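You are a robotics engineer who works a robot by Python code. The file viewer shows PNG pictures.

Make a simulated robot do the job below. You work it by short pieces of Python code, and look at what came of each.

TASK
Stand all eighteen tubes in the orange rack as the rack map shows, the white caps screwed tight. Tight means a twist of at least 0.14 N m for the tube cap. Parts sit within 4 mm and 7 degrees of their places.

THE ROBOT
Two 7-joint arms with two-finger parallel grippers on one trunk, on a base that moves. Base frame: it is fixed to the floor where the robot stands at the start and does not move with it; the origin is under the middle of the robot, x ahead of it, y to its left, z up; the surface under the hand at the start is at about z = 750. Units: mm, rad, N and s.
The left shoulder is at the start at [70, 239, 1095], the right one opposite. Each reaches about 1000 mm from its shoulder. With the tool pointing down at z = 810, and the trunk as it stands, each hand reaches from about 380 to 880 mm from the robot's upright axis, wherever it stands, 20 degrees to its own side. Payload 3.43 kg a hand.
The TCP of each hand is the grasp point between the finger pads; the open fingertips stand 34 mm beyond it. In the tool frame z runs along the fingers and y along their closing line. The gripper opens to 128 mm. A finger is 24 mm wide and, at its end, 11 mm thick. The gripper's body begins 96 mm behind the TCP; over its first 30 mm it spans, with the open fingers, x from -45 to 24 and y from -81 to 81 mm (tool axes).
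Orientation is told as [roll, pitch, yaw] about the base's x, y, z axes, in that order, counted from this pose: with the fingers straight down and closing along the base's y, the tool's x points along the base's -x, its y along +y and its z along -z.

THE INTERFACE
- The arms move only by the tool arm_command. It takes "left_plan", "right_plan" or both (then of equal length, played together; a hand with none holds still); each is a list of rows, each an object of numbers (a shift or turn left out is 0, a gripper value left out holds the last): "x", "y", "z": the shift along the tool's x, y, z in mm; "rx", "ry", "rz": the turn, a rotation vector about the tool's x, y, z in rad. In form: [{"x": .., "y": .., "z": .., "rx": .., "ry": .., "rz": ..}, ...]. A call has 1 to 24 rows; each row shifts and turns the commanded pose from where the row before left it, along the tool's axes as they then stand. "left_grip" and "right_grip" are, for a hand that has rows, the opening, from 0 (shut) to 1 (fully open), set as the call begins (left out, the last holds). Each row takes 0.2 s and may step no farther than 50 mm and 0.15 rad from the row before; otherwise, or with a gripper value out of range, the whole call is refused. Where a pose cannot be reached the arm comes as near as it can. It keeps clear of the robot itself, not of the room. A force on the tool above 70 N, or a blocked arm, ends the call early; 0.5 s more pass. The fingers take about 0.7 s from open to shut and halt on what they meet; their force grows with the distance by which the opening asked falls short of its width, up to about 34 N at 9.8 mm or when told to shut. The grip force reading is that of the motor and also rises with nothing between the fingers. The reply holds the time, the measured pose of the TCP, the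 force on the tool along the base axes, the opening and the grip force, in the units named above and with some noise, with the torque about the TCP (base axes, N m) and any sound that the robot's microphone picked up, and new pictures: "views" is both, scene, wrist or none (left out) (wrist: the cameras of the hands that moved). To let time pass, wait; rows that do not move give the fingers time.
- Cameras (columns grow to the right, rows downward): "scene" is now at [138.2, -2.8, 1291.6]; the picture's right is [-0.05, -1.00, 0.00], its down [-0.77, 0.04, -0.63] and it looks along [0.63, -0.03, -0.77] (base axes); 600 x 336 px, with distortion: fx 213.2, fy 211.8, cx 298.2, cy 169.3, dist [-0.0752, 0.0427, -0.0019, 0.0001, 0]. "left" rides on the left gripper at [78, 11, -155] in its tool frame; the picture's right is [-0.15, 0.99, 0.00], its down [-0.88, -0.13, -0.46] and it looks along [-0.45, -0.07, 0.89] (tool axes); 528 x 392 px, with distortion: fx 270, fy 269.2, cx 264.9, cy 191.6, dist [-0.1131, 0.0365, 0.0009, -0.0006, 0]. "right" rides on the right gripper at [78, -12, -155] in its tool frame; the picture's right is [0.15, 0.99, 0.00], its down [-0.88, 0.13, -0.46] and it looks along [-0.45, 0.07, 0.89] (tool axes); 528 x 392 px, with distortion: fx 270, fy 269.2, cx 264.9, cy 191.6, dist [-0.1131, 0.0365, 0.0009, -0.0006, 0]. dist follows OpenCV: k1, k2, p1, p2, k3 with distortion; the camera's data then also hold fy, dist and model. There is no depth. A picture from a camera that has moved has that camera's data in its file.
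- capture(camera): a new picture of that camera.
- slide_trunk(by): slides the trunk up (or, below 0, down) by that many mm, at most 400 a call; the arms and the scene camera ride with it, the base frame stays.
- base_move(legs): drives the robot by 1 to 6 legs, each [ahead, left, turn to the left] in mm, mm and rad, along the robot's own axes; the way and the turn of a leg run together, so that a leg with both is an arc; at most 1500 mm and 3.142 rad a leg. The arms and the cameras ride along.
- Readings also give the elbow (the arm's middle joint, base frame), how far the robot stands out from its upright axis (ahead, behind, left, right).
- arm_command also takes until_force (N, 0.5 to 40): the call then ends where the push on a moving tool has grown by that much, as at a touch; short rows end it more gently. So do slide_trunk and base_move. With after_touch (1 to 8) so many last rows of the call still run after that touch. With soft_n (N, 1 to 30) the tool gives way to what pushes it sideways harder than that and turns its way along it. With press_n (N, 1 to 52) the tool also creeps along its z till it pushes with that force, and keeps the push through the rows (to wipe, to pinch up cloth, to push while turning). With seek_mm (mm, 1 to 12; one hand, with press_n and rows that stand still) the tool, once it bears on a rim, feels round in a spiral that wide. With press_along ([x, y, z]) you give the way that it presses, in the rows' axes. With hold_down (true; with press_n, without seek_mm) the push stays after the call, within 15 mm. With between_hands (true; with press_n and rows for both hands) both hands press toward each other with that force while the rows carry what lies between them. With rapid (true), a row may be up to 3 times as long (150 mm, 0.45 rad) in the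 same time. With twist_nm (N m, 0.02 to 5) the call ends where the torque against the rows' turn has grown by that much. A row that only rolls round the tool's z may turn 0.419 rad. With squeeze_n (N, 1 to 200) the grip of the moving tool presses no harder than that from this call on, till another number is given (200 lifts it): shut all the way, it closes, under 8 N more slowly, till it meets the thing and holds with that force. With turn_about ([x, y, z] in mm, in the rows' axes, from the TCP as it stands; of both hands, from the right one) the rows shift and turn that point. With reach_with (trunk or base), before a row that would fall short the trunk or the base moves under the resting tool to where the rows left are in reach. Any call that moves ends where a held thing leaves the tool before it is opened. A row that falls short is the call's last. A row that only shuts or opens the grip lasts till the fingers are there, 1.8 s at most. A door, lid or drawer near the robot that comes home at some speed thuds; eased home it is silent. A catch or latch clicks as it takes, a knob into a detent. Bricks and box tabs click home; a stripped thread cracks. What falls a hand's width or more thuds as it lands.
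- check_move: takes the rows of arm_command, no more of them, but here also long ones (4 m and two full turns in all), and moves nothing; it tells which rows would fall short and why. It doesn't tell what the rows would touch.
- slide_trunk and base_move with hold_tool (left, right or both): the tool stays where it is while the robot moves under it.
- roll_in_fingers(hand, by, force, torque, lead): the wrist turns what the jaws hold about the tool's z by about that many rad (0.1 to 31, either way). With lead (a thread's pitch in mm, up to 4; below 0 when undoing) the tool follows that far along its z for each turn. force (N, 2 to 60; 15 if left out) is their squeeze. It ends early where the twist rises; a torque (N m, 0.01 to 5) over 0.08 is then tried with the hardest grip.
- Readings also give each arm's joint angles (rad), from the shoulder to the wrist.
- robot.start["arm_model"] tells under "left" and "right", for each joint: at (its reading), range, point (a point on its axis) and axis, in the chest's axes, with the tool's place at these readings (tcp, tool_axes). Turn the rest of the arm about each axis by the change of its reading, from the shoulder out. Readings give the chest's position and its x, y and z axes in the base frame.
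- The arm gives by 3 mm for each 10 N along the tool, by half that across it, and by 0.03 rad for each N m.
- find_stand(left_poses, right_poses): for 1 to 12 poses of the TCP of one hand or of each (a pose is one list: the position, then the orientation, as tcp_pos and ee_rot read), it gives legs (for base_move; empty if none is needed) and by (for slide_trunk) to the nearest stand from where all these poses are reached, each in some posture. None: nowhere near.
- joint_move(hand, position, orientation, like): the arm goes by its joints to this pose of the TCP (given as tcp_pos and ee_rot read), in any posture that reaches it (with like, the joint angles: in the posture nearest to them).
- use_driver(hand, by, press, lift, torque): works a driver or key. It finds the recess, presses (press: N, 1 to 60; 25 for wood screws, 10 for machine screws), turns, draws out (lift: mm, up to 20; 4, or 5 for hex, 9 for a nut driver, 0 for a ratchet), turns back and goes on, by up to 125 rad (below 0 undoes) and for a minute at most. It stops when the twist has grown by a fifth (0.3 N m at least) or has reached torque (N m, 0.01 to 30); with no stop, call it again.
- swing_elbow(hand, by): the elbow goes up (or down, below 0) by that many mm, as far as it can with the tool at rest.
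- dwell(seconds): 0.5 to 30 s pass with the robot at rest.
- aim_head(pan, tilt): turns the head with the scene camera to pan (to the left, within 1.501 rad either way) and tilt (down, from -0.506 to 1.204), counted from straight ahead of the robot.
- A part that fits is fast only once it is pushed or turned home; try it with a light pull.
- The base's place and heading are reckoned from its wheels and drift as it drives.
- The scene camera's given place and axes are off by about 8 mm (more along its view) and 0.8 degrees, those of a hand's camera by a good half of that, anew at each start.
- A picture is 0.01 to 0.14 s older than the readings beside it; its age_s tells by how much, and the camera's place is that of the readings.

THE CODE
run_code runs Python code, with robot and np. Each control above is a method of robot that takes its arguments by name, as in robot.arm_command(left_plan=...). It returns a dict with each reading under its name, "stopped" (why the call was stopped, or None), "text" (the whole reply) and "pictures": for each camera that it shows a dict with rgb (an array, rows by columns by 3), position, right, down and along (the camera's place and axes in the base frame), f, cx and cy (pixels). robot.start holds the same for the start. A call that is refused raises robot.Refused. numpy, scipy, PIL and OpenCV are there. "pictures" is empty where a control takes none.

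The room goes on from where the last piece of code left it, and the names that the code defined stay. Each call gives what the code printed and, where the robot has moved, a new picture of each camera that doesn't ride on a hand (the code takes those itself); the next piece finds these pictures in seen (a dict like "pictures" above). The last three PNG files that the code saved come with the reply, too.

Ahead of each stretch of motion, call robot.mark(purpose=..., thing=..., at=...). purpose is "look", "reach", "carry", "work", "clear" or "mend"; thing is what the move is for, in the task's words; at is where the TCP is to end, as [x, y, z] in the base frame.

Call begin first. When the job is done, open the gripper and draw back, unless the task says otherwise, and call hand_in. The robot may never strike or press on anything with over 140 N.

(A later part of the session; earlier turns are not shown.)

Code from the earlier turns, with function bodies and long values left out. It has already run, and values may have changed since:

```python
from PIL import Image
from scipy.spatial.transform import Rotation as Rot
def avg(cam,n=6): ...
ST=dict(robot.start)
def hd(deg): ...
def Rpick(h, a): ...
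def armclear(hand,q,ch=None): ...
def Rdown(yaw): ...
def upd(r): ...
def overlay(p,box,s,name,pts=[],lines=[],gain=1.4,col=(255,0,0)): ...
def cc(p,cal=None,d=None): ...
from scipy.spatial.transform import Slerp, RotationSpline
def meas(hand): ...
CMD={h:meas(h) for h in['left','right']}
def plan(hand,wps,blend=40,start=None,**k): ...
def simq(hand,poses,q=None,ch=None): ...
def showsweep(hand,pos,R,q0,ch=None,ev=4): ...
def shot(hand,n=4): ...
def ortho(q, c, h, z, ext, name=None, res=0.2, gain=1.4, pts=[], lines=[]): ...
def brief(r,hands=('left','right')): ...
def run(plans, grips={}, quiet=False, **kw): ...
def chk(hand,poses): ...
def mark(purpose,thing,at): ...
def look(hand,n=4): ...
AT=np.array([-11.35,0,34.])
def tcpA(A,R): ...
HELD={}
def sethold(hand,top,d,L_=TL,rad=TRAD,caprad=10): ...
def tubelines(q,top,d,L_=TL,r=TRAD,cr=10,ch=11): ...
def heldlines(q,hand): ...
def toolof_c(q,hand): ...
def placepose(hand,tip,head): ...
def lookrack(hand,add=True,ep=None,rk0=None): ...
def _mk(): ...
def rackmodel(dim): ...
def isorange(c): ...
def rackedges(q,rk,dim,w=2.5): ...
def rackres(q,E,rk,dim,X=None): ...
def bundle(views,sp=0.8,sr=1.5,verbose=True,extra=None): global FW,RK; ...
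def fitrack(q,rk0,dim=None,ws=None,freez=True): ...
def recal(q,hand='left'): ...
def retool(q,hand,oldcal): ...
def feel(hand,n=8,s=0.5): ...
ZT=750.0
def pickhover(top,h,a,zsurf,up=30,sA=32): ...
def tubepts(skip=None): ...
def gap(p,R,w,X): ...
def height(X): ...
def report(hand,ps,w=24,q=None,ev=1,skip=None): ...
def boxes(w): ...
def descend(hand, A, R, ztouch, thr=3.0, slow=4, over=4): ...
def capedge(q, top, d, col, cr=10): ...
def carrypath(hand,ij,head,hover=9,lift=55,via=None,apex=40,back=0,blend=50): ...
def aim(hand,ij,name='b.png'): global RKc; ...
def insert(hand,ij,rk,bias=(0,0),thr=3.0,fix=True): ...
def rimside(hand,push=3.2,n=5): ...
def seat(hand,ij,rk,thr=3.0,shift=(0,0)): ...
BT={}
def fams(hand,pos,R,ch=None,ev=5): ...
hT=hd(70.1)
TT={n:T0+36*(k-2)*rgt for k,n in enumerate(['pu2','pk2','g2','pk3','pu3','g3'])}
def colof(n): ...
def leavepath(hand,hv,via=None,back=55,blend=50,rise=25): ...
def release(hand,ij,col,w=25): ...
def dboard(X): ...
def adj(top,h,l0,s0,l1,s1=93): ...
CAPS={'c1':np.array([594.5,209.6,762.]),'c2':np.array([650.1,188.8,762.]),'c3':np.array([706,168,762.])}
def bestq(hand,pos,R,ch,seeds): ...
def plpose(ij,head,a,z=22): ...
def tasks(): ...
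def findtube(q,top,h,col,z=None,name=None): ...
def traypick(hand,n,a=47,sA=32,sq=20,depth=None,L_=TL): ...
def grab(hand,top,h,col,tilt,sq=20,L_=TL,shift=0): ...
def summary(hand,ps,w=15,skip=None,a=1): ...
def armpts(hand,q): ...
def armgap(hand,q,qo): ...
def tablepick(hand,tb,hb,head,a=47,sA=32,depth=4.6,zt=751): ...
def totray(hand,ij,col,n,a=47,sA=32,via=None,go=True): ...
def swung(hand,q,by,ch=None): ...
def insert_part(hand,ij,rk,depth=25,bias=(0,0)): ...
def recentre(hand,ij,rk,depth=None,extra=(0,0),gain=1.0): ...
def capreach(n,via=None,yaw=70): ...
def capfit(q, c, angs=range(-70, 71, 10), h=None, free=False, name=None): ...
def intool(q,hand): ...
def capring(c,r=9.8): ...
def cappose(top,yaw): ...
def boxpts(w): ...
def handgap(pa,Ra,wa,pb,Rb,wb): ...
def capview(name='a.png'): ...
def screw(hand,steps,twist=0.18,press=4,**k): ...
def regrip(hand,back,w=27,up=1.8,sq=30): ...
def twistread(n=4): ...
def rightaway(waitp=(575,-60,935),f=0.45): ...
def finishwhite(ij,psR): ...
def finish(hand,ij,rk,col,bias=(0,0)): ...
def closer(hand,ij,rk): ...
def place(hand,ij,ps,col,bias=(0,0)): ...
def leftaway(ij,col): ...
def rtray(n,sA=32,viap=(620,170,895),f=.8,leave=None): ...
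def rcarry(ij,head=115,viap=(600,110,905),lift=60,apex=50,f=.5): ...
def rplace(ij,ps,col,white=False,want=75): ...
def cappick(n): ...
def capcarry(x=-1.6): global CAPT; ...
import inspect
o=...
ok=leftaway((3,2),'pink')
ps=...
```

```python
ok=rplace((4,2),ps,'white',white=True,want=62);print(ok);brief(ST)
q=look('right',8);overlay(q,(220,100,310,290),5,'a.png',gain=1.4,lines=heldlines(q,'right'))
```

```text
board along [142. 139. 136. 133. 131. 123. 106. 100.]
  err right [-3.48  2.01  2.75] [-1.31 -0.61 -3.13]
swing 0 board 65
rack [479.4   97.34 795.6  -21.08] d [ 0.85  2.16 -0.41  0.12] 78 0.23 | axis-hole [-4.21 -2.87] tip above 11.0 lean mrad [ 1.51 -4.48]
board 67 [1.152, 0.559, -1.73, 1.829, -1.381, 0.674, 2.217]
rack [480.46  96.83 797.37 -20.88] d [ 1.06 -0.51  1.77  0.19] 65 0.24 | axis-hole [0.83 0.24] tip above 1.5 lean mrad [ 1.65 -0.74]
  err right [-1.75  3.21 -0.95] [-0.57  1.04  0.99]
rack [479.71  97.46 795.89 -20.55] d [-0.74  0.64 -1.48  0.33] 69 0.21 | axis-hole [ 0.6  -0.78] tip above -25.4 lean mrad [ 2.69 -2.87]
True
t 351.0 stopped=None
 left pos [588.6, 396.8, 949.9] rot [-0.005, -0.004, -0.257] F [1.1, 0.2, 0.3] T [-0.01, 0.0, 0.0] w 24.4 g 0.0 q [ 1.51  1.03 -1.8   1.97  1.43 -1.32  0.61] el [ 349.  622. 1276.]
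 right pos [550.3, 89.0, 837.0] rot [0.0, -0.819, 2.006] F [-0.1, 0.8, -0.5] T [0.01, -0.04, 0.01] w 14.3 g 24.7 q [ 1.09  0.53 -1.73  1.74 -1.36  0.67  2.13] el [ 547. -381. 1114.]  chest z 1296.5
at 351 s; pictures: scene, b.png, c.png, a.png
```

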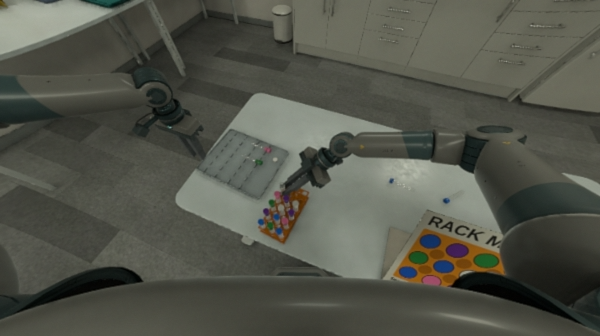

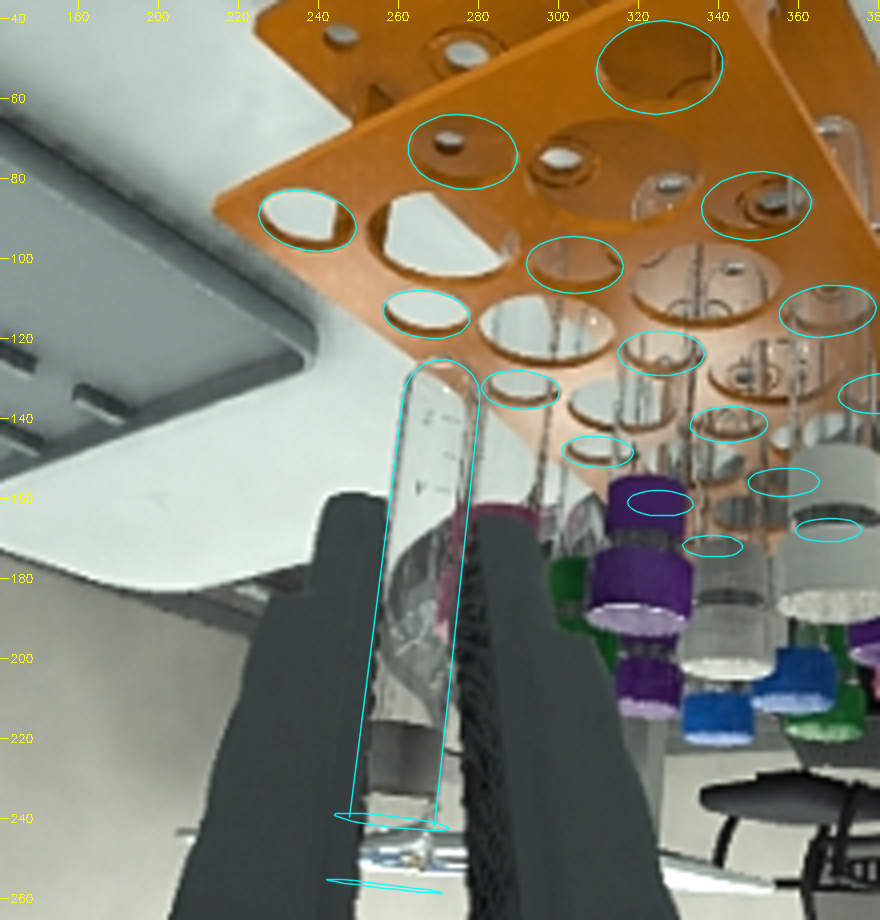

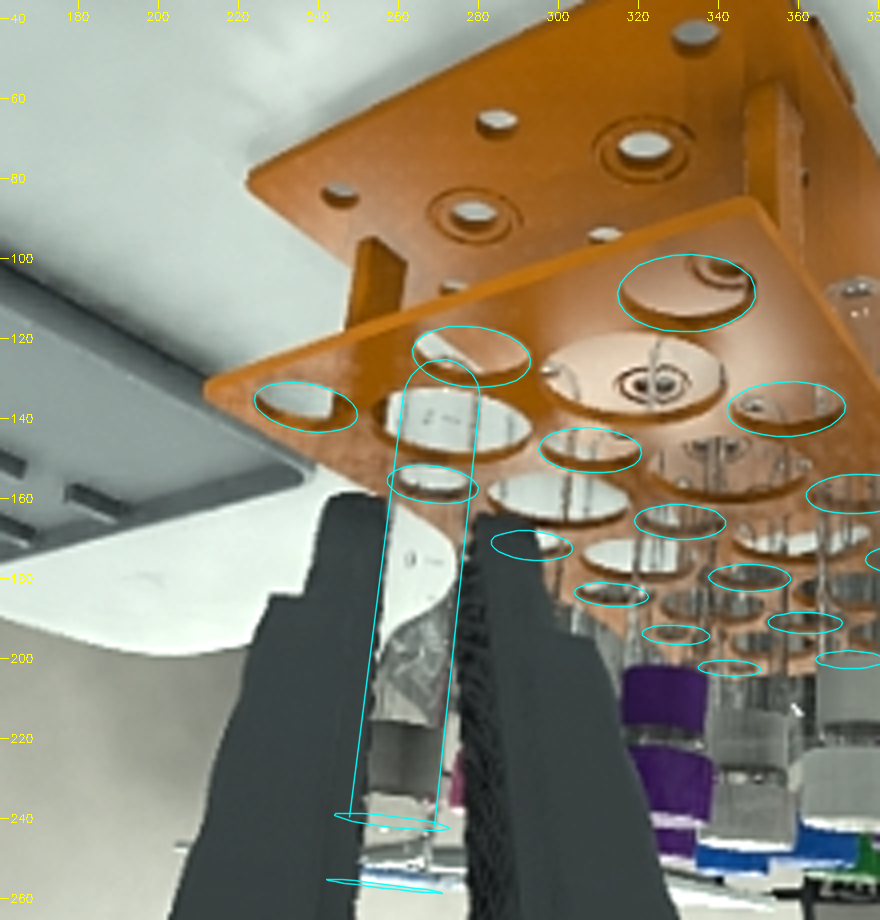

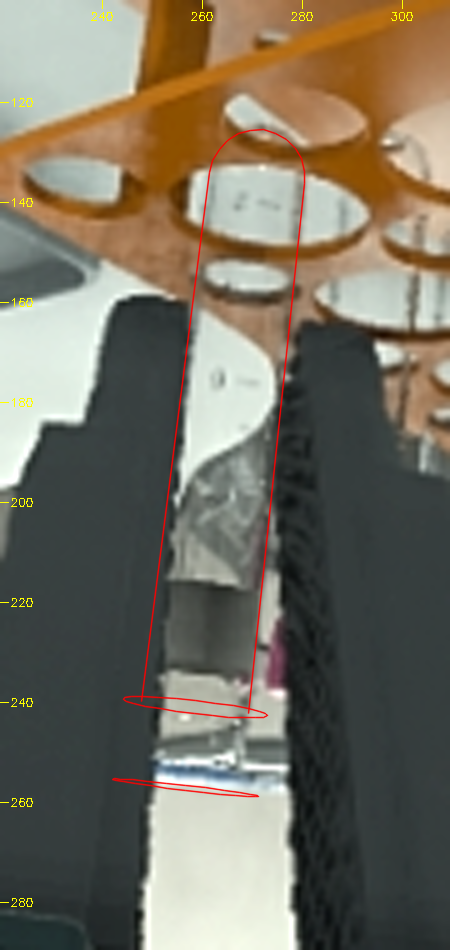

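```python
print(cappick('c3'))
```

```text
14 rows; min fingZ -18@13 bodyZ 111@13 body-tube 128@13 fing-tube 158@12 tipZ 999@1 held-tube 999@1 board 416@12 self 293@3 other 17@13 IK True [ 1.21  0.37 -1.75  1.38  1.28 -1.22  2.21]
False
at 351 s; pictures: none, as the robot has not moved
```

```python
ps=capreach('c3');full=ps+[(ps[-1][0]-[0,0,30],ps[-1][1])]
tR,RR=meas('right')
print([np.round(handgap(p,R_,32,tR,RR,14.5)) for p,R_ in full[-4:]])
print(o[:,8] if False else summary('left',full,32)[:,8].round())
```

```text
[array([ 51., 114.]), array([ 26., 102.]), array([ 17., 100.]), array([  8., 110.])]
14 rows; min fingZ -18@13 bodyZ 111@13 body-tube 128@13 fing-tube 158@12 tipZ 999@1 held-tube 999@1 board 416@12 self 293@3 other 17@13 IK True [ 1.21  0.37 -1.75  1.38  1.28 -1.22  2.21]
[253. 232. 211. 193. 175. 160. 132. 104.  80.  54.  32.  26.  17.]
at 351 s; pictures: none, as the robot has not moved
```

```python
qR=np.array(ST['right_joint angles'])
for yaw in range(-30,121,10):
    ps=capreach('c3',yaw=yaw);full=ps+[(ps[-1][0]-[0,0,30],ps[-1][1])]
    qs=simq('left',full)
    print(yaw,np.round(handgap(*full[-1],32,tR,RR,14.5)),round(armgap('left',qs[-1][0],qR)),qs[-1][0].round(2),qs[-1][1])
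q=look('right',4) ; Image.fromarray(q['rgb']).save('a.png')
p=robot.capture(camera='scene')['pictures']['scene'];Image.fromarray(p['rgb'][110:250,180:380]).resize((1000,700),Image.BICUBIC).save('b.png')
```

```text
-30 [50. 98.] 48 [ 1.27  0.36 -1.84  1.38  1.34 -1.16  0.48] True
-20 [48. 97.] 51 [ 1.26  0.36 -1.83  1.38  1.34 -1.17  0.65] True
-10 [51. 97.] 55 [ 1.26  0.36 -1.82  1.38  1.33 -1.17  0.83] True
0 [49. 98.] 60 [ 1.25  0.36 -1.81  1.38  1.32 -1.18  1.  ] True
10 [ 34. 100.] 54 [ 1.25  0.37 -1.8   1.38  1.32 -1.18  1.17] True
20 [ 17. 104.] 41 [ 1.24  0.37 -1.79  1.38  1.31 -1.19  1.35] True
30 [  9. 108.] 30 [ 1.24  0.37 -1.79  1.38  1.31 -1.19  1.52] True
40 [ 15. 113.] 21 [ 1.23  0.37 -1.78  1.38  1.3  -1.2   1.69] True
50 [ 16. 117.] 16 [ 1.23  0.37 -1.77  1.38  1.3  -1.21  1.86] True
60 [ 14. 115.] 14 [ 1.22  0.37 -1.76  1.38  1.29 -1.21  2.04] True
70 [  8. 110.] 17 [ 1.21  0.37 -1.75  1.38  1.28 -1.22  2.21] True
80 [ 17. 106.] 24 [ 1.21  0.37 -1.74  1.38  1.28 -1.23  2.38] True
90 [ 28. 102.] 33 [ 1.2   0.37 -1.72  1.38  1.27 -1.23  2.55] True
100 [ 43. 100.] 45 [ 1.2   0.37 -1.71  1.38  1.26 -1.24  2.73] True
110 [50. 98.] 58 [ 1.19  0.38 -1.7   1.38  1.26 -1.25  2.9 ] True
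120 [48. 97.] 59 [ 0.94  0.36 -1.27  1.38  0.99 -1.51  2.95] True
at 351 s; pictures: a.png, b.png
```

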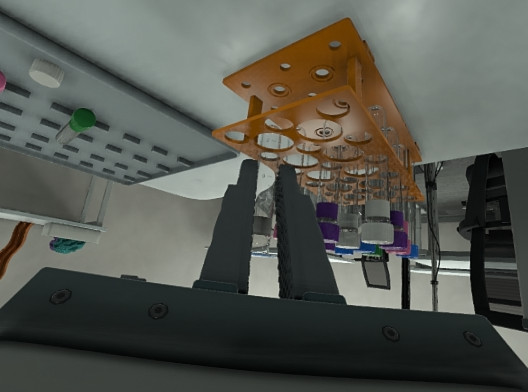

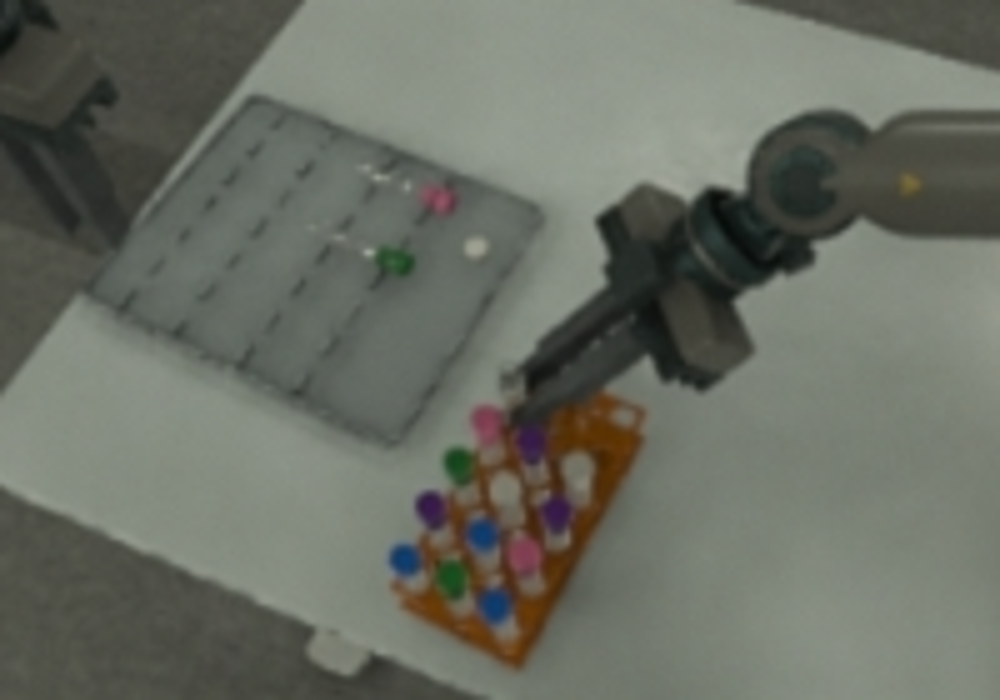

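```python
q=look('right',10)
ortho(q,CAPS['c3'],hT,752,(-60,60,-60,70),'a.png',res=.2)
p=avg('scene',10) if 'avg' in globals() else None
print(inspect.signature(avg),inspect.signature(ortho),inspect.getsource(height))
```

```text
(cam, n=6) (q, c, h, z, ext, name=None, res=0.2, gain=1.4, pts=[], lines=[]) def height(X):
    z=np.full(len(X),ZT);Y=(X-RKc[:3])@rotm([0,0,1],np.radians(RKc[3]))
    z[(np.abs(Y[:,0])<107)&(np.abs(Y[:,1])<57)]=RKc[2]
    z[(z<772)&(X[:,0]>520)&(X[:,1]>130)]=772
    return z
at 351 s; pictures: a.png
```

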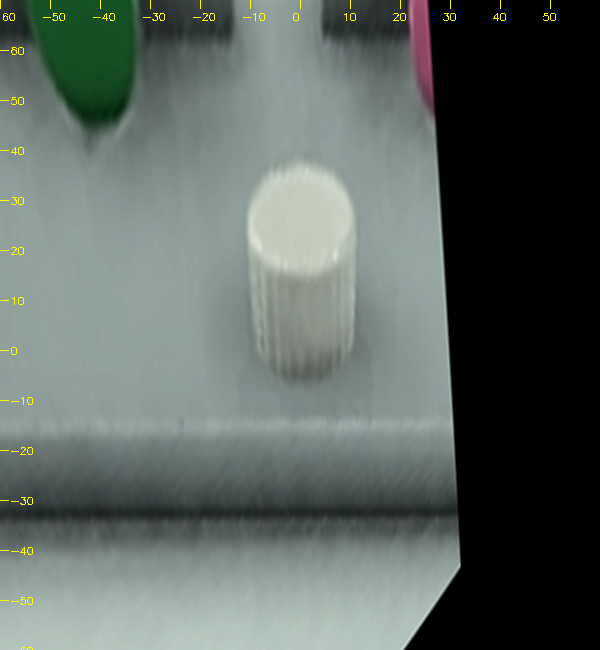

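```python
src=inspect.getsource(cappick).replace("def cappick(n):","def cappick2(n,yaw):").replace("capreach(n)","capreach(n,yaw=yaw)").replace("Rdown(70)","Rdown(yaw)").replace("{'left':32}","{'left':30}")
exec(src)
print(cappick2('c3',-8))
```

```text
10 rows; min fingZ -18@9 bodyZ 111@9 body-tube 108@9 fing-tube 161@5 tipZ 999@1 held-tube 999@1 board 440@8 self 307@2 other 55@8 IK True [ 1.26  0.36 -1.82  1.38  1.33 -1.17  0.86]
  err left [ 2.1 -2.2  1.2] [1.13 0.85 0.63]
cap [705.68 172.24 762.  ] r 9.8 19 0.11
t 356.3 stopped=stopped in row 13 (left hand): the force on the tool changed by as much as was asked; the commanded pose now lies on the row's line, as far along as the tool got
 left pos [703.8, 173.1, 787.3] rot [0.001, -0.006, -0.138] F [1.0, 0.0, -0.2] T [-0.02, 0.02, 0.02] w 29.6 g 0.1 q [ 1.26  0.38 -1.81  1.42  1.31 -1.18  0.88] el [ 510.  420. 1162.]  chest z 1294.0 left joints allow a turn about the tool's z of: [3.84, -2.269] stopped in row 13 (left hand): the force on the tool changed by as much as was asked; the commanded pose now lies on the row's line, as far along as the tool got
  err left [0. 0. 0.] [0. 0. 0.]
A [715.25 171.54 753.37]
cap [705.69 172.08 760.98] r 9.8 15 0.06
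tip z 753.1828405693598 in tool [-2.37 -0.51 26.21]
t 357.1 stopped=None
 left pos [705.1, 171.2, 787.7] rot [0.001, -0.004, -0.139] F [0.0, 0.1, -0.1] T [-0.01, -0.02, 0.02] w 18.8 g 31.2 q [ 1.26  0.38 -1.81  1.41  1.31 -1.18  0.88] el [ 511.  418. 1162.]  chest z 1294.0 left joints allow a turn about the tool's z of: [3.84, -2.269]
  err left [ 0.45 -0.98 -0.09] [-0.52  1.23  1.67]
True
at 357 s; pictures: scene, a.png, b.png
```

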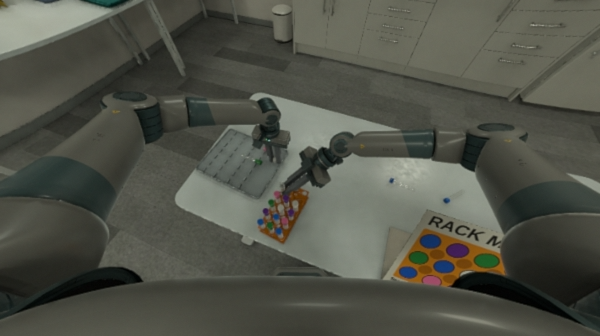

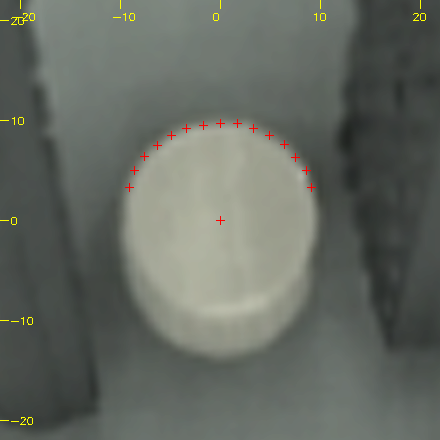

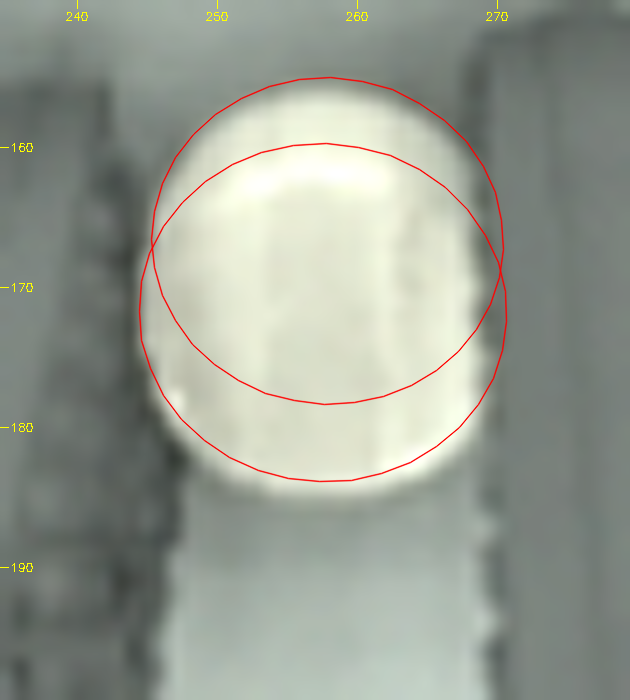

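```python
CAPT=np.array([-1.8,0,26.5]);look('right',1);tR,RR=CMD['right'];mouth=tR+RR@(HELD['right']['top']+3.3*HELD['right']['d'])+[0.3,-0.3,0]
t,R=CMD['left'];yaw=58;qR=np.array(ST['right_joint angles'])
for it in range(2):
    hv=cappose(mouth+[0,0,10.3+4],yaw)
    ps=plan('left',[(t+[-5,12,75],R),(hv[0]+[35,45,24],Rdown(yaw-8)),(hv[0]+[0,0,10],hv[1]),hv],blend=30,vmax=40,wmax=.145)
    q7=simq('left',ps)[-1][0][6];yaw+=np.degrees(2.92-q7)*(it==0)
o=summary('left',ps,20);print('yaw',yaw,'hand gap',min(min(handgap(*cappose(mouth+[0,0,2.3],y),20,tR,RR,14.5)) for y in range(0,360,30)))
print([int(min(handgap(p,R_,20,tR,RR,14.5))) for p,R_ in ps]);print(o[:,8].round());print(chk('left',ps)['text'])
```

```text
15 rows; min fingZ 19@1 bodyZ 149@1 body-tube 135@1 fing-tube 21@14 tipZ 999@1 held-tube 999@1 board 294@14 self 220@14 other 7@14 IK True [ 1.29  0.45 -1.68  2.08  1.23 -1.5   2.91]
yaw 77.66300247572545 hand gap 9.130876906402241
[53, 55, 60, 57, 54, 54, 55, 58, 57, 56, 58, 60, 41, 25, 16]
[60. 71. 69. 67. 67. 68. 69. 68. 63. 59. 56. 36. 15.  7.]
every row is in reach
at 357 s; pictures: scene
```

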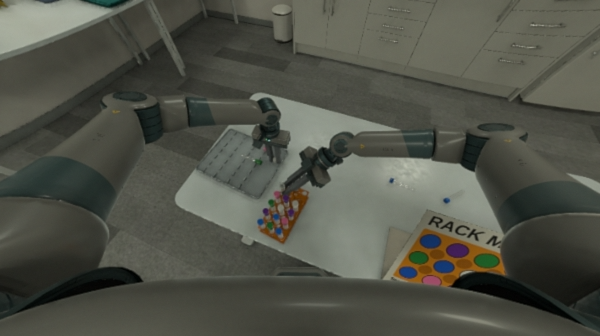

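```python
mark('carry','white cap',hv[0]-[0,0,12]);r=run({'left':ps})
_=capview()
```

```text
t 361.4 stopped=None
 left pos [539.7, 108.1, 909.1] rot [-0.005, 0.003, 1.355] F [-0.3, 0.4, 0.2] T [0.0, -0.01, -0.01] w 18.8 g 30.5 q [ 1.29  0.44 -1.67  2.1   1.23 -1.51  2.92] el [ 497.  445. 1179.]  chest z 1292.3 left joints allow a turn about the tool's z of: [6.109, -0.349]
  err left [ 0.31 -1.44  0.76] [-4.   -4.24 -0.47]
rack L [480.92  96.97 794.03 -20.64] 165 0.26 rack R [479.04  98.1  796.4  -20.2 ] 62 0.26
cap top - mouth (via rack) [-1.18  0.04 14.3 ] direct [ 0.8  -1.55 11.92]
at 361 s; pictures: scene, a.png
```

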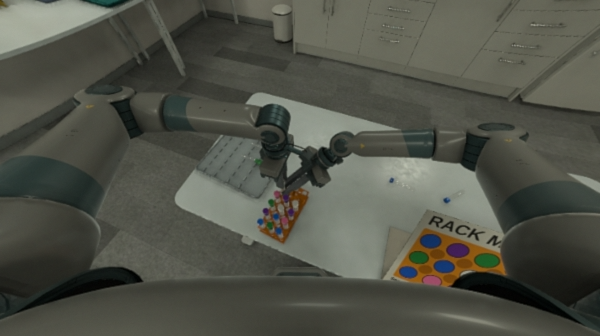

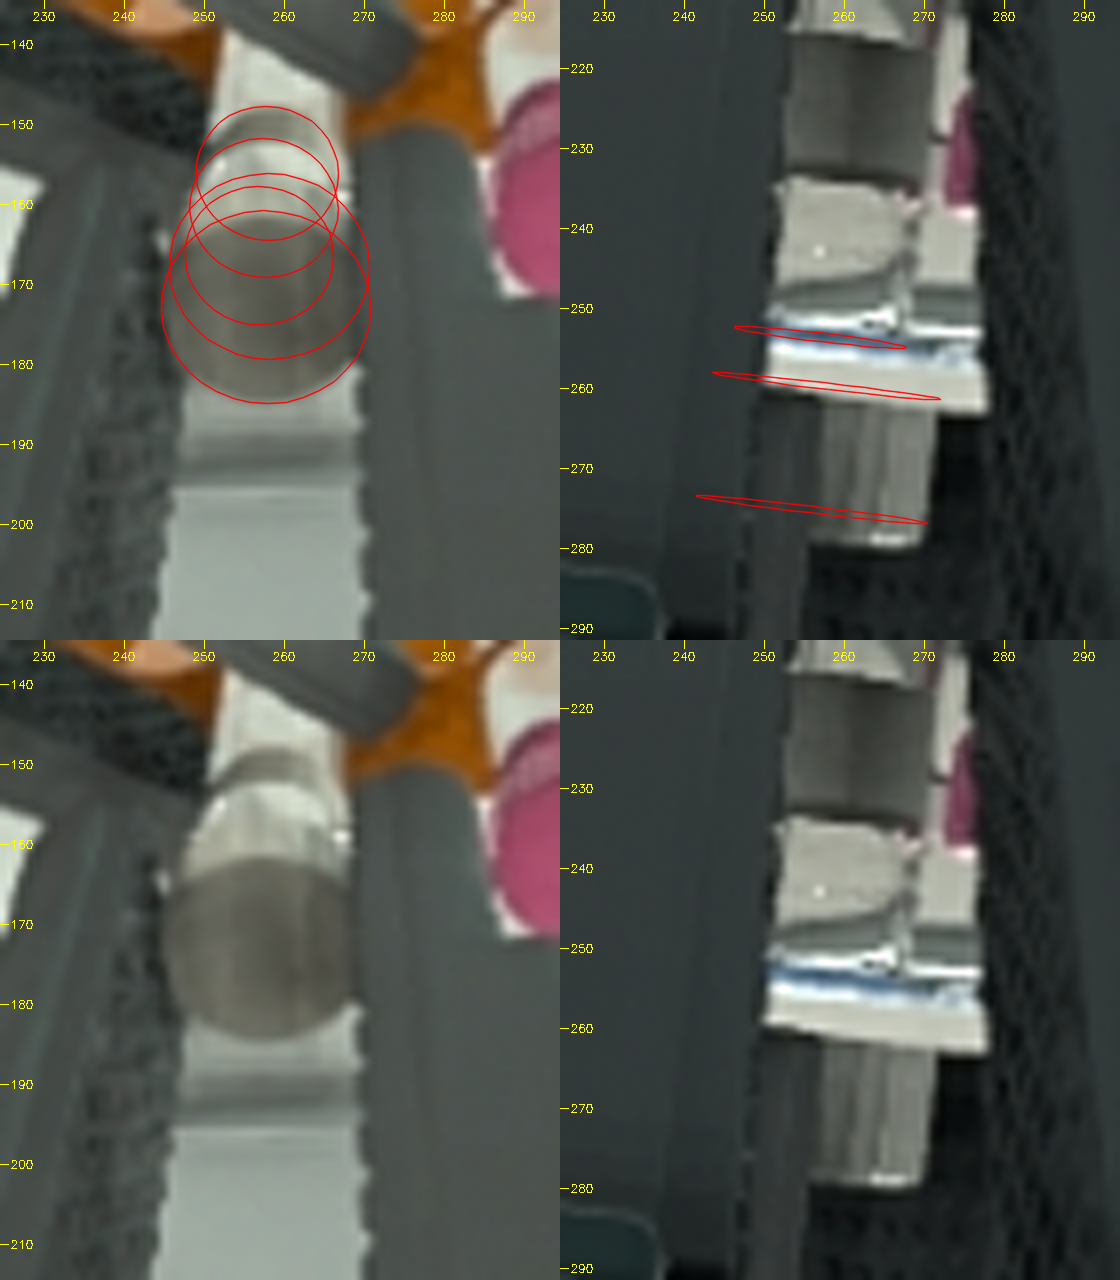

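```python
t,R=CMD['left'];sh=np.array([0.6,0.05,0])
mark('carry','white cap',t+sh-[0,0,11])
r=run({'left':[(t+sh*min(1,z/2)-[0,0,z],R) for z in np.arange(1,18)]},until_force=3)
_=capview()
```

```text
t 365.3 stopped=stopped in row 17 (left hand): the force on the tool changed by as much as was asked; the commanded pose now lies on the row's line, as far along as the tool got
 left pos [539.6, 108.8, 896.0] rot [-0.003, 0.001, 1.355] F [0.4, 0.2, -0.5] T [0.0, 0.04, 0.0] w 18.8 g 30.9 q [ 1.27  0.44 -1.68  2.08  1.21 -1.5   2.92] el [ 500.  445. 1170.]  chest z 1292.3 left joints allow a turn about the tool's z of: [6.109, -0.349] stopped in row 17 (left hand): the force on the tool changed by as much as was asked; the commanded pose now lies on the row's line, as far along as the tool got
  err left [0. 0. 0.] [0. 0. 0.]
rack L [481.14  96.93 795.05 -20.68] 159 0.19 rack R [479.43  97.24 794.95 -20.42] 65 0.28
cap top - mouth (via rack) [-1.22  1.55  2.47] direct [0.54 0.96 2.57]
at 365 s; pictures: scene, a.png
```

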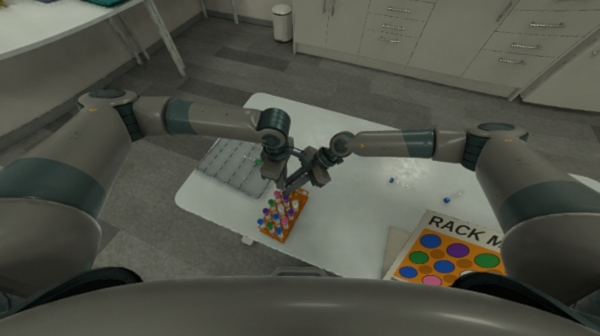

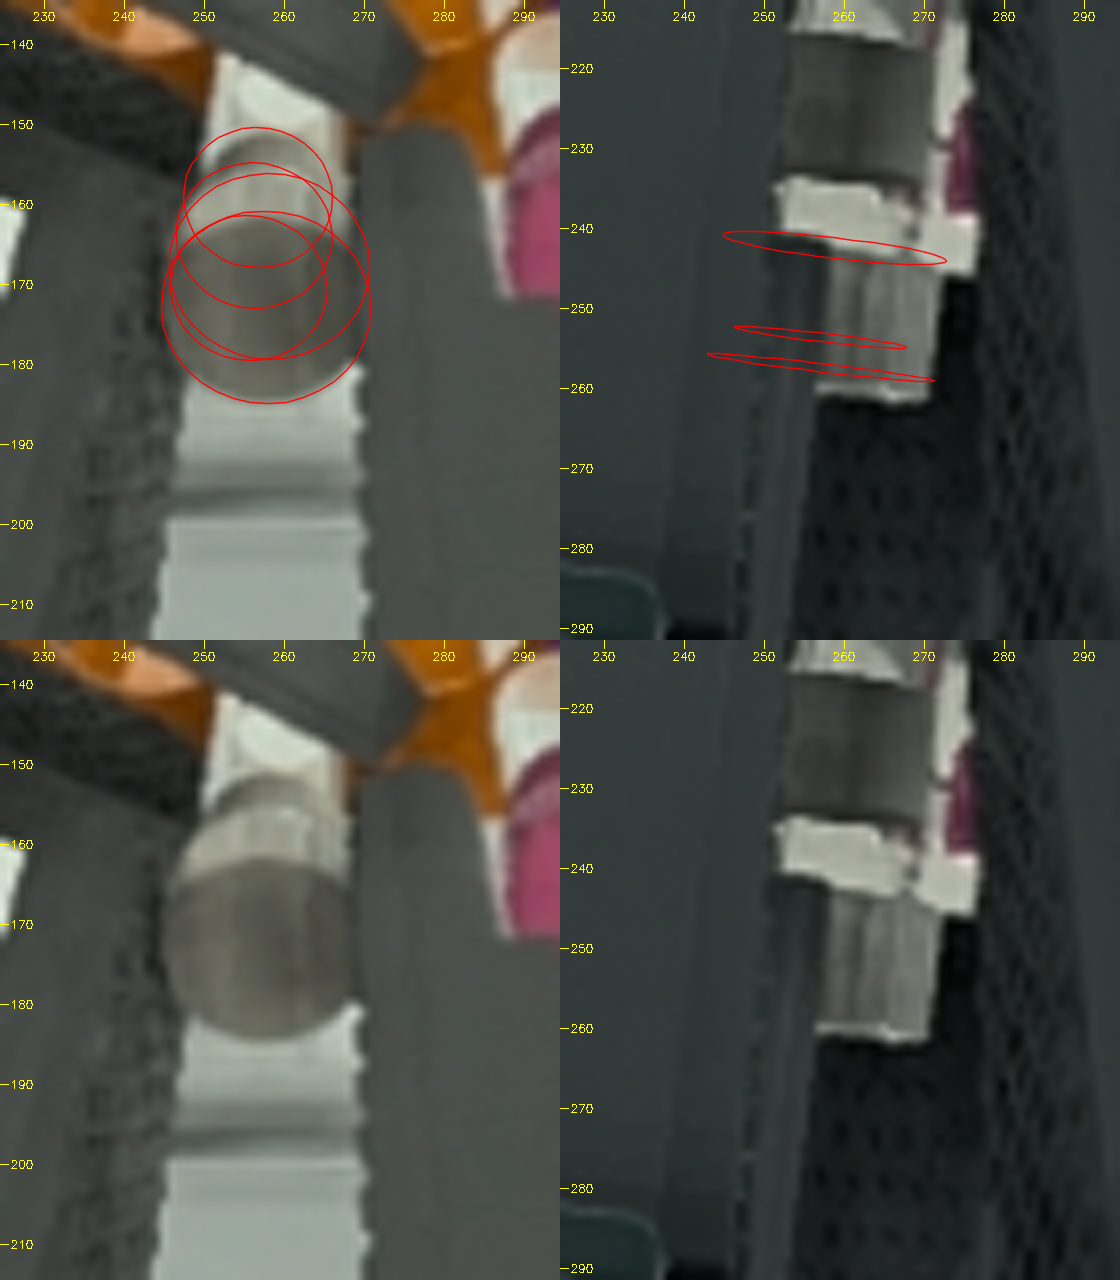

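```python
mark('work','white cap',CMD['left'][0]-[0,0,3])
r=screw('left',[.25]+[.41]*12+[.25,.18,.12,.1,.08,.08,.07,.07,.07,.06],twist=0.18,press=4)
_=twistread(2)
```

```text
t 372.1 stopped=None
 left pos [538.8, 108.0, 891.5] rot [-0.009, -0.002, 1.436] F [2.3, 0.1, 4.7] T [0.03, 0.03, 0.17] w 18.8 g 30.9 q [ 1.91  0.06 -2.52  2.08  1.41 -0.61 -3.01] el [ 551.  298. 1410.]
 right pos [550.2, 85.9, 834.7] rot [-0.003, -0.817, 2.004] F [-1.0, -0.5, -5.1] T [-0.14, -0.17, -0.11] w 14.3 g 24.5 q [ 1.11  0.53 -1.75  1.75 -1.37  0.65  2.14] el [ 548. -379. 1118.]  chest z 1293.5 left hand out of reach, approached as far as the arm can: row 23 (row 23: joint 3, 7 at its end (1 is at the shoulder); short by 0.0 mm and 0.035 rad) left joints allow a turn about the tool's z of: [0.0, -6.283]
turned 6.2 of 6.25 dz -4.5
twist L,R [0.17 0.16] [[0.18, 0.17], [0.15, 0.18]]
at 373 s; pictures: scene
```

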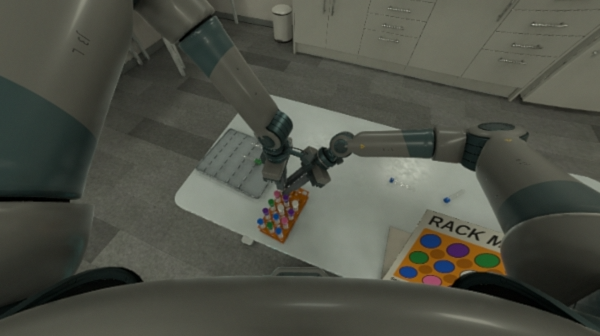

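```python
t,R=meas('right');H_=HELD['right'];c=H_['top']+40*H_['d'];w=-H_['d']*0.0125
print('world axis',R@w)
r=upd(robot.arm_command(right_plan=[dict(rx=float(w[0]),ry=float(w[1]),rz=float(w[2]))]*2+[{}],turn_about=[float(x) for x in c]));brief(r)
_=twistread(3);_=capview()
```

```text
world axis [-0.    0.    0.01]
t 374.1 stopped=None
 left pos [540.9, 108.7, 892.7] rot [-0.009, -0.006, 1.435] F [1.3, 0.7, 4.1] T [0.08, 0.01, 0.2] w 18.8 g 31.1 q [ 1.93  0.02 -2.56  2.08  1.42 -0.56 -3.  ] el [ 543.  285. 1420.]
 right pos [551.4, 86.6, 835.8] rot [-0.005, -0.818, 2.033] F [-2.2, -1.3, -3.8] T [-0.15, -0.15, -0.11] w 14.3 g 25.1 q [ 1.11  0.52 -1.74  1.74 -1.34  0.68  2.1 ] el [ 550. -377. 1113.]  chest z 1293.5 right joints allow a turn about the tool's z of: [2.269, -5.061]
twist L,R [0.15 0.16] [[0.16, 0.16, 0.13], [0.16, 0.17, 0.15]]
rack L [480.49  95.52 794.55 -20.88] 161 0.19 rack R [478.71  98.52 794.93 -20.89] 62 0.22
cap top - mouth (via rack) [-1.06  1.71 -0.45] direct [ 0.72 -1.28 -0.82]
at 376 s; pictures: scene, a.png
```

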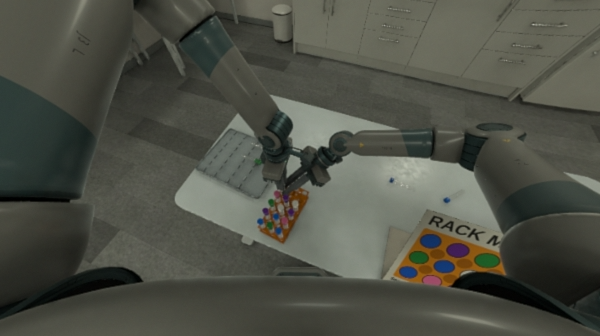

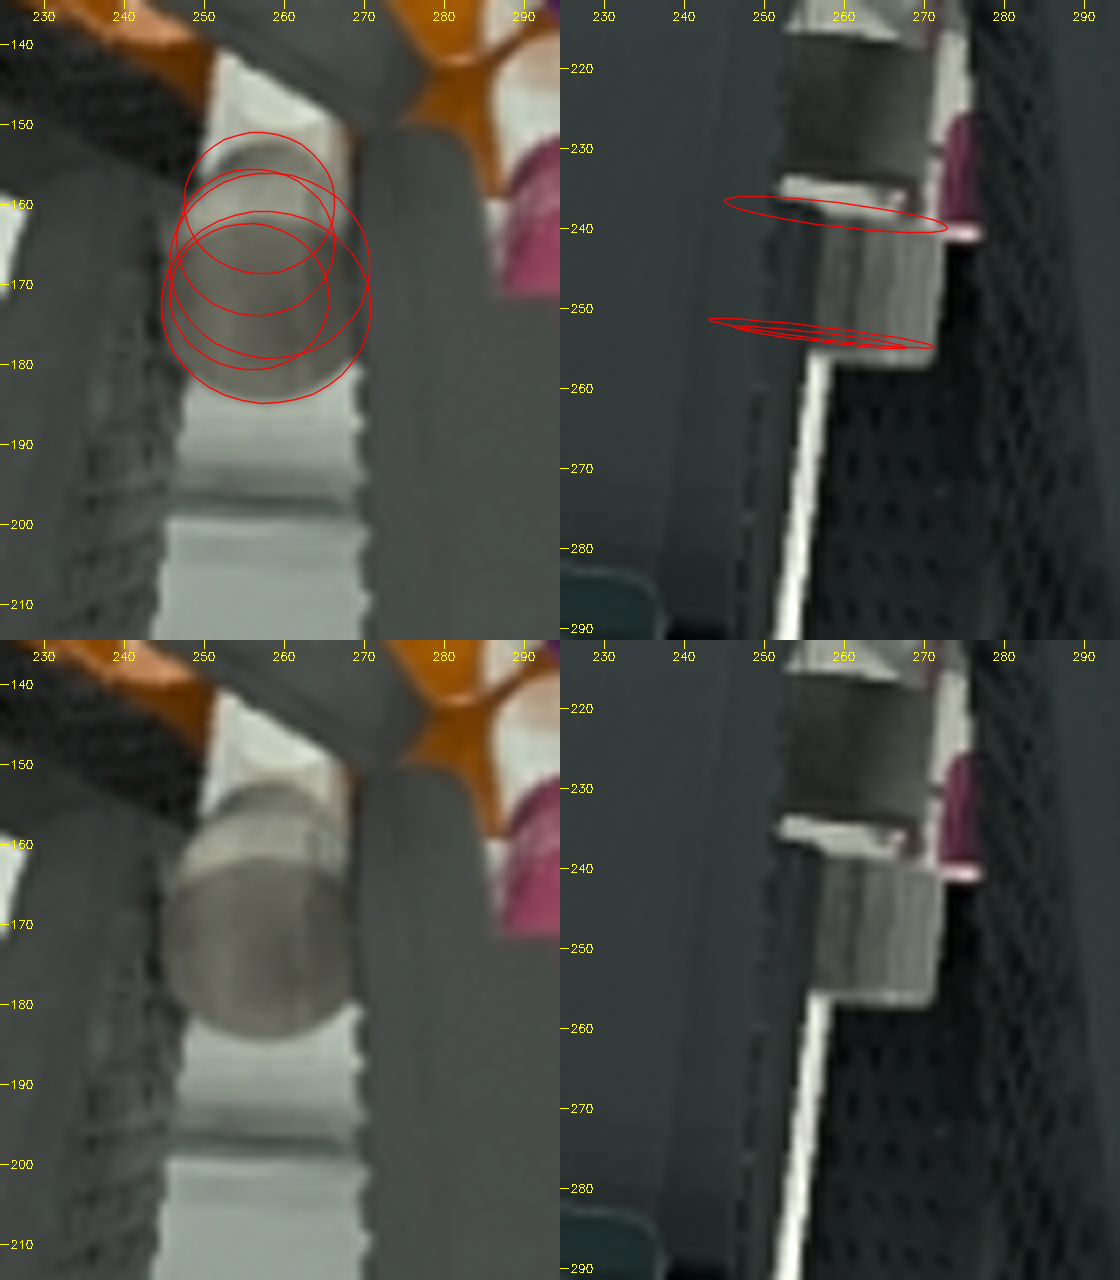

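```python
w=-H_['d']*0.028
r=upd(robot.arm_command(right_plan=[dict(rx=float(w[0]),ry=float(w[1]),rz=float(w[2]))]*4+[{}],turn_about=[float(x) for x in c]));brief(r)
_=twistread(3)
```

```text
t 376.9 stopped=None
 left pos [540.9, 109.2, 893.1] rot [-0.012, -0.001, 1.435] F [0.3, 1.4, 4.6] T [0.08, 0.06, 0.2] w 18.8 g 30.6 q [ 1.93  0.02 -2.56  2.08  1.41 -0.56 -3.  ] el [ 547.  287. 1420.]
 right pos [553.7, 88.0, 835.0] rot [-0.008, -0.817, 2.144] F [-0.7, -0.6, -5.5] T [-0.16, -0.14, -0.18] w 14.3 g 25.3 q [ 1.1   0.49 -1.7   1.67 -1.26  0.78  1.95] el [ 554. -363. 1114.]  chest z 1293.5 right joints allow a turn about the tool's z of: [2.094, -4.887]
twist L,R [0.24 0.2 ] [[0.28, 0.2, 0.23], [0.21, 0.19, 0.19]]
at 378 s; pictures: scene
```

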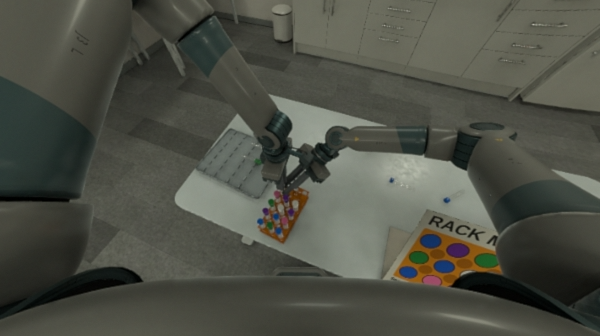

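```python
print({k:v for k,v in BT.items()});print(ZT)
p=avg('scene',8);q=cc(p) if False else p
Image.fromarray(np.clip(p['rgb'],0,255).astype(np.uint8)[120:240,340:500]).resize((1120,840),Image.BICUBIC).save('a.png')
t,R=meas('right');CMD['right']=(t,R);CMD['left']=meas('left');keep=HELD['right'];HELD['right']=None
tb,hb=BT['b5']
for head in(-112,-120):
  for a in (47,):
    hv=pickhover(tb,hd(head),a,ZT,35);sl=Slerp([0,1],Rot.from_matrix([R,hv[1]]))
    ps=plan('right',[(t-70*R[:,2],R),(np.array([650,-130,905.]),sl([.5]).as_matrix()[0]),hv],blend=60,wmax=.145)
    full=ps+[(hv[0]-[0,0,35],hv[1])];o=summary('right',full,30,a=3);print(head,a,hv[0],chk('right',full)['text'])
HELD['right']=keep
```

```text
{'b2': (array([809.06,  11.29, 759.  ]), array([ 0.79, -0.61,  0.  ])), 'b3': (array([ 829.25, -290.4 ,  759.  ]), array([-0.55,  0.84,  0.  ])), 'b4': (array([ 705.38, -418.42,  759.  ]), array([0.62, 0.78, 0.  ])), 'b5': (array([ 660.48, -294.53,  759.  ]), array([-0.38, -0.93,  0.  ])), 'b6': (array([ 590.75, -494.24,  759.  ]), array([ 0.54, -0.84,  0.  ]))}
750.0
17 rows; min fingZ 0@16 bodyZ 72@16 body-tube 185@3 fing-tube 80@3 tipZ 999@3 held-tube 999@3 board 56@16 self 322@3 other 60@3 IK False [ 1.02  0.59 -1.59  1.41 -2.12  1.92  2.97]
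-112 47 [ 654.07 -310.4   817.61] every row is in reach
18 rows; min fingZ 0@17 bodyZ 72@17 body-tube 183@3 fing-tube 76@3 tipZ 999@3 held-tube 999@3 board 129@3 self 322@3 other 59@3 IK False [ 1.46  0.34 -2.54  1.22 -1.31  1.37  2.97]
-120 47 [ 651.93 -309.35  817.61] right hand would fall short: row 16 (row 16: joint 6, 7 at its end (1 is at the shoulder); short by 10.0 mm and 0.052 rad; another posture of the arm reaches the last pose; with reach_with the robot looks for a place from which the rows are in reach)
at 378 s; pictures: scene, a.png
```

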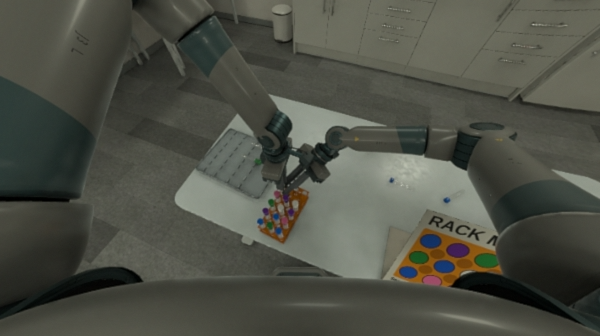

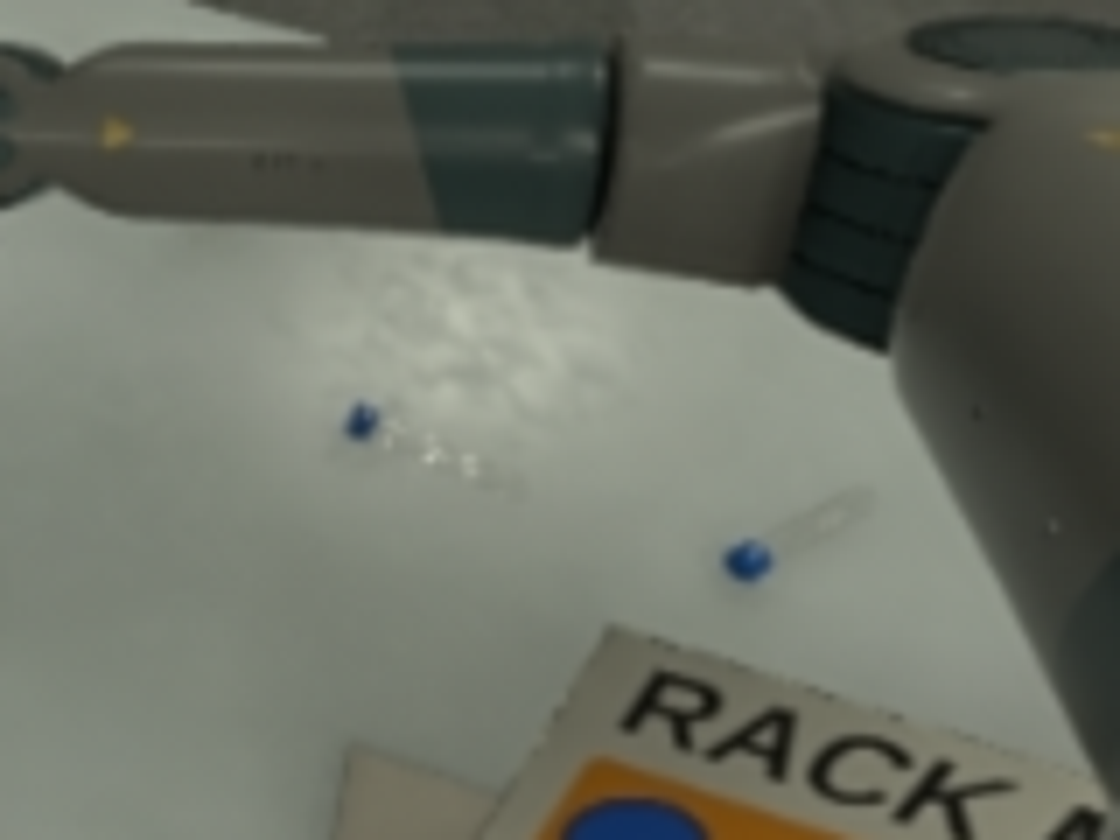

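```python
print([j['range'] for j in robot.start['arm_model']['right']['joints']] if 'joints' in robot.start['arm_model']['right'] else robot.start['arm_model']['right'].keys())
HELD['right']=None
for head in(-107,-102):
  for a in (47,55,62):
    hv=pickhover(tb,hd(head),a,ZT,35);sl=Slerp([0,1],Rot.from_matrix([R,hv[1]]))
    ps=plan('right',[(t-70*R[:,2],R),(np.array([650,-130,905.]),sl([.5]).as_matrix()[0]),hv],blend=60,wmax=.145)
    full=ps+[(hv[0]-[0,0,35],hv[1])];o=summary('right',full,30,a=3);print(head,a,chk('right',full)['text'])
HELD['right']=keep
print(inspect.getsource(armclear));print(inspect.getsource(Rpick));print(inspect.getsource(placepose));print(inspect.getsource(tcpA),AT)
```

```text
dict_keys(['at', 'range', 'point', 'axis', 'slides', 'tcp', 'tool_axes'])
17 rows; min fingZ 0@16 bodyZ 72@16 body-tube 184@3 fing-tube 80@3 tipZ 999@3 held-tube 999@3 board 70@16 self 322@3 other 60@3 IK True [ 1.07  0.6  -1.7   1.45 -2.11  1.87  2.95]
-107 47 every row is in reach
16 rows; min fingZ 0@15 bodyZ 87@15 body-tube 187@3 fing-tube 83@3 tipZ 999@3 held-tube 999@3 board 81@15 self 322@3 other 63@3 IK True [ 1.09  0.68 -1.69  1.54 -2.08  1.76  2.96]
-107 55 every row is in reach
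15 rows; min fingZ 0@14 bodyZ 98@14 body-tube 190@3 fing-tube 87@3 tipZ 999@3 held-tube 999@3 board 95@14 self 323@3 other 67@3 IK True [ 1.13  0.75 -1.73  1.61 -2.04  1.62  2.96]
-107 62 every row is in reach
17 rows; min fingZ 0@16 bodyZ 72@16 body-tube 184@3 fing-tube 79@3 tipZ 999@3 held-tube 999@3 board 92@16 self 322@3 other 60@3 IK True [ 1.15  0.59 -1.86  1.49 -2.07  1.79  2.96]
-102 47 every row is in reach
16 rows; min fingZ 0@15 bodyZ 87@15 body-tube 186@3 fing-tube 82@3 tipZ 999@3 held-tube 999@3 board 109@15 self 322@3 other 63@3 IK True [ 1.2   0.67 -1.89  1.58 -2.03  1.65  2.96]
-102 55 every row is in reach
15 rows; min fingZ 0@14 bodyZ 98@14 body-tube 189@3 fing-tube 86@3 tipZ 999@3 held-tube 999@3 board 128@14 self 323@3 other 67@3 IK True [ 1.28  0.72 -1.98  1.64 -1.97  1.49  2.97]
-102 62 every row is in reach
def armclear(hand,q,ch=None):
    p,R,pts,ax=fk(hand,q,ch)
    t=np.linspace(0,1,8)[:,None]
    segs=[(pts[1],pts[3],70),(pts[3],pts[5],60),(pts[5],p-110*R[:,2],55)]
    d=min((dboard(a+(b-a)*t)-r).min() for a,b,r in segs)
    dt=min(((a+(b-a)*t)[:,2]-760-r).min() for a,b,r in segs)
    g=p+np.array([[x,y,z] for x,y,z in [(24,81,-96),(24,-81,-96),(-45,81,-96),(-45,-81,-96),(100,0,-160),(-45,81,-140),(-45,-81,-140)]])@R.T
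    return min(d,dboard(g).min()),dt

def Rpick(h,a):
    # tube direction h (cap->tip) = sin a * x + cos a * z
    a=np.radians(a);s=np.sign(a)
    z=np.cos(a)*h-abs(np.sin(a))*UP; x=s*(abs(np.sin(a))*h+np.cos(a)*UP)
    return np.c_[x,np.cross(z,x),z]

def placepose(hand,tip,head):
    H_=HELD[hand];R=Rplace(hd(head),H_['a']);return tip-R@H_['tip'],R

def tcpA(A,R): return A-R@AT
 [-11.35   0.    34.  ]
at 378 s; pictures: scene
```

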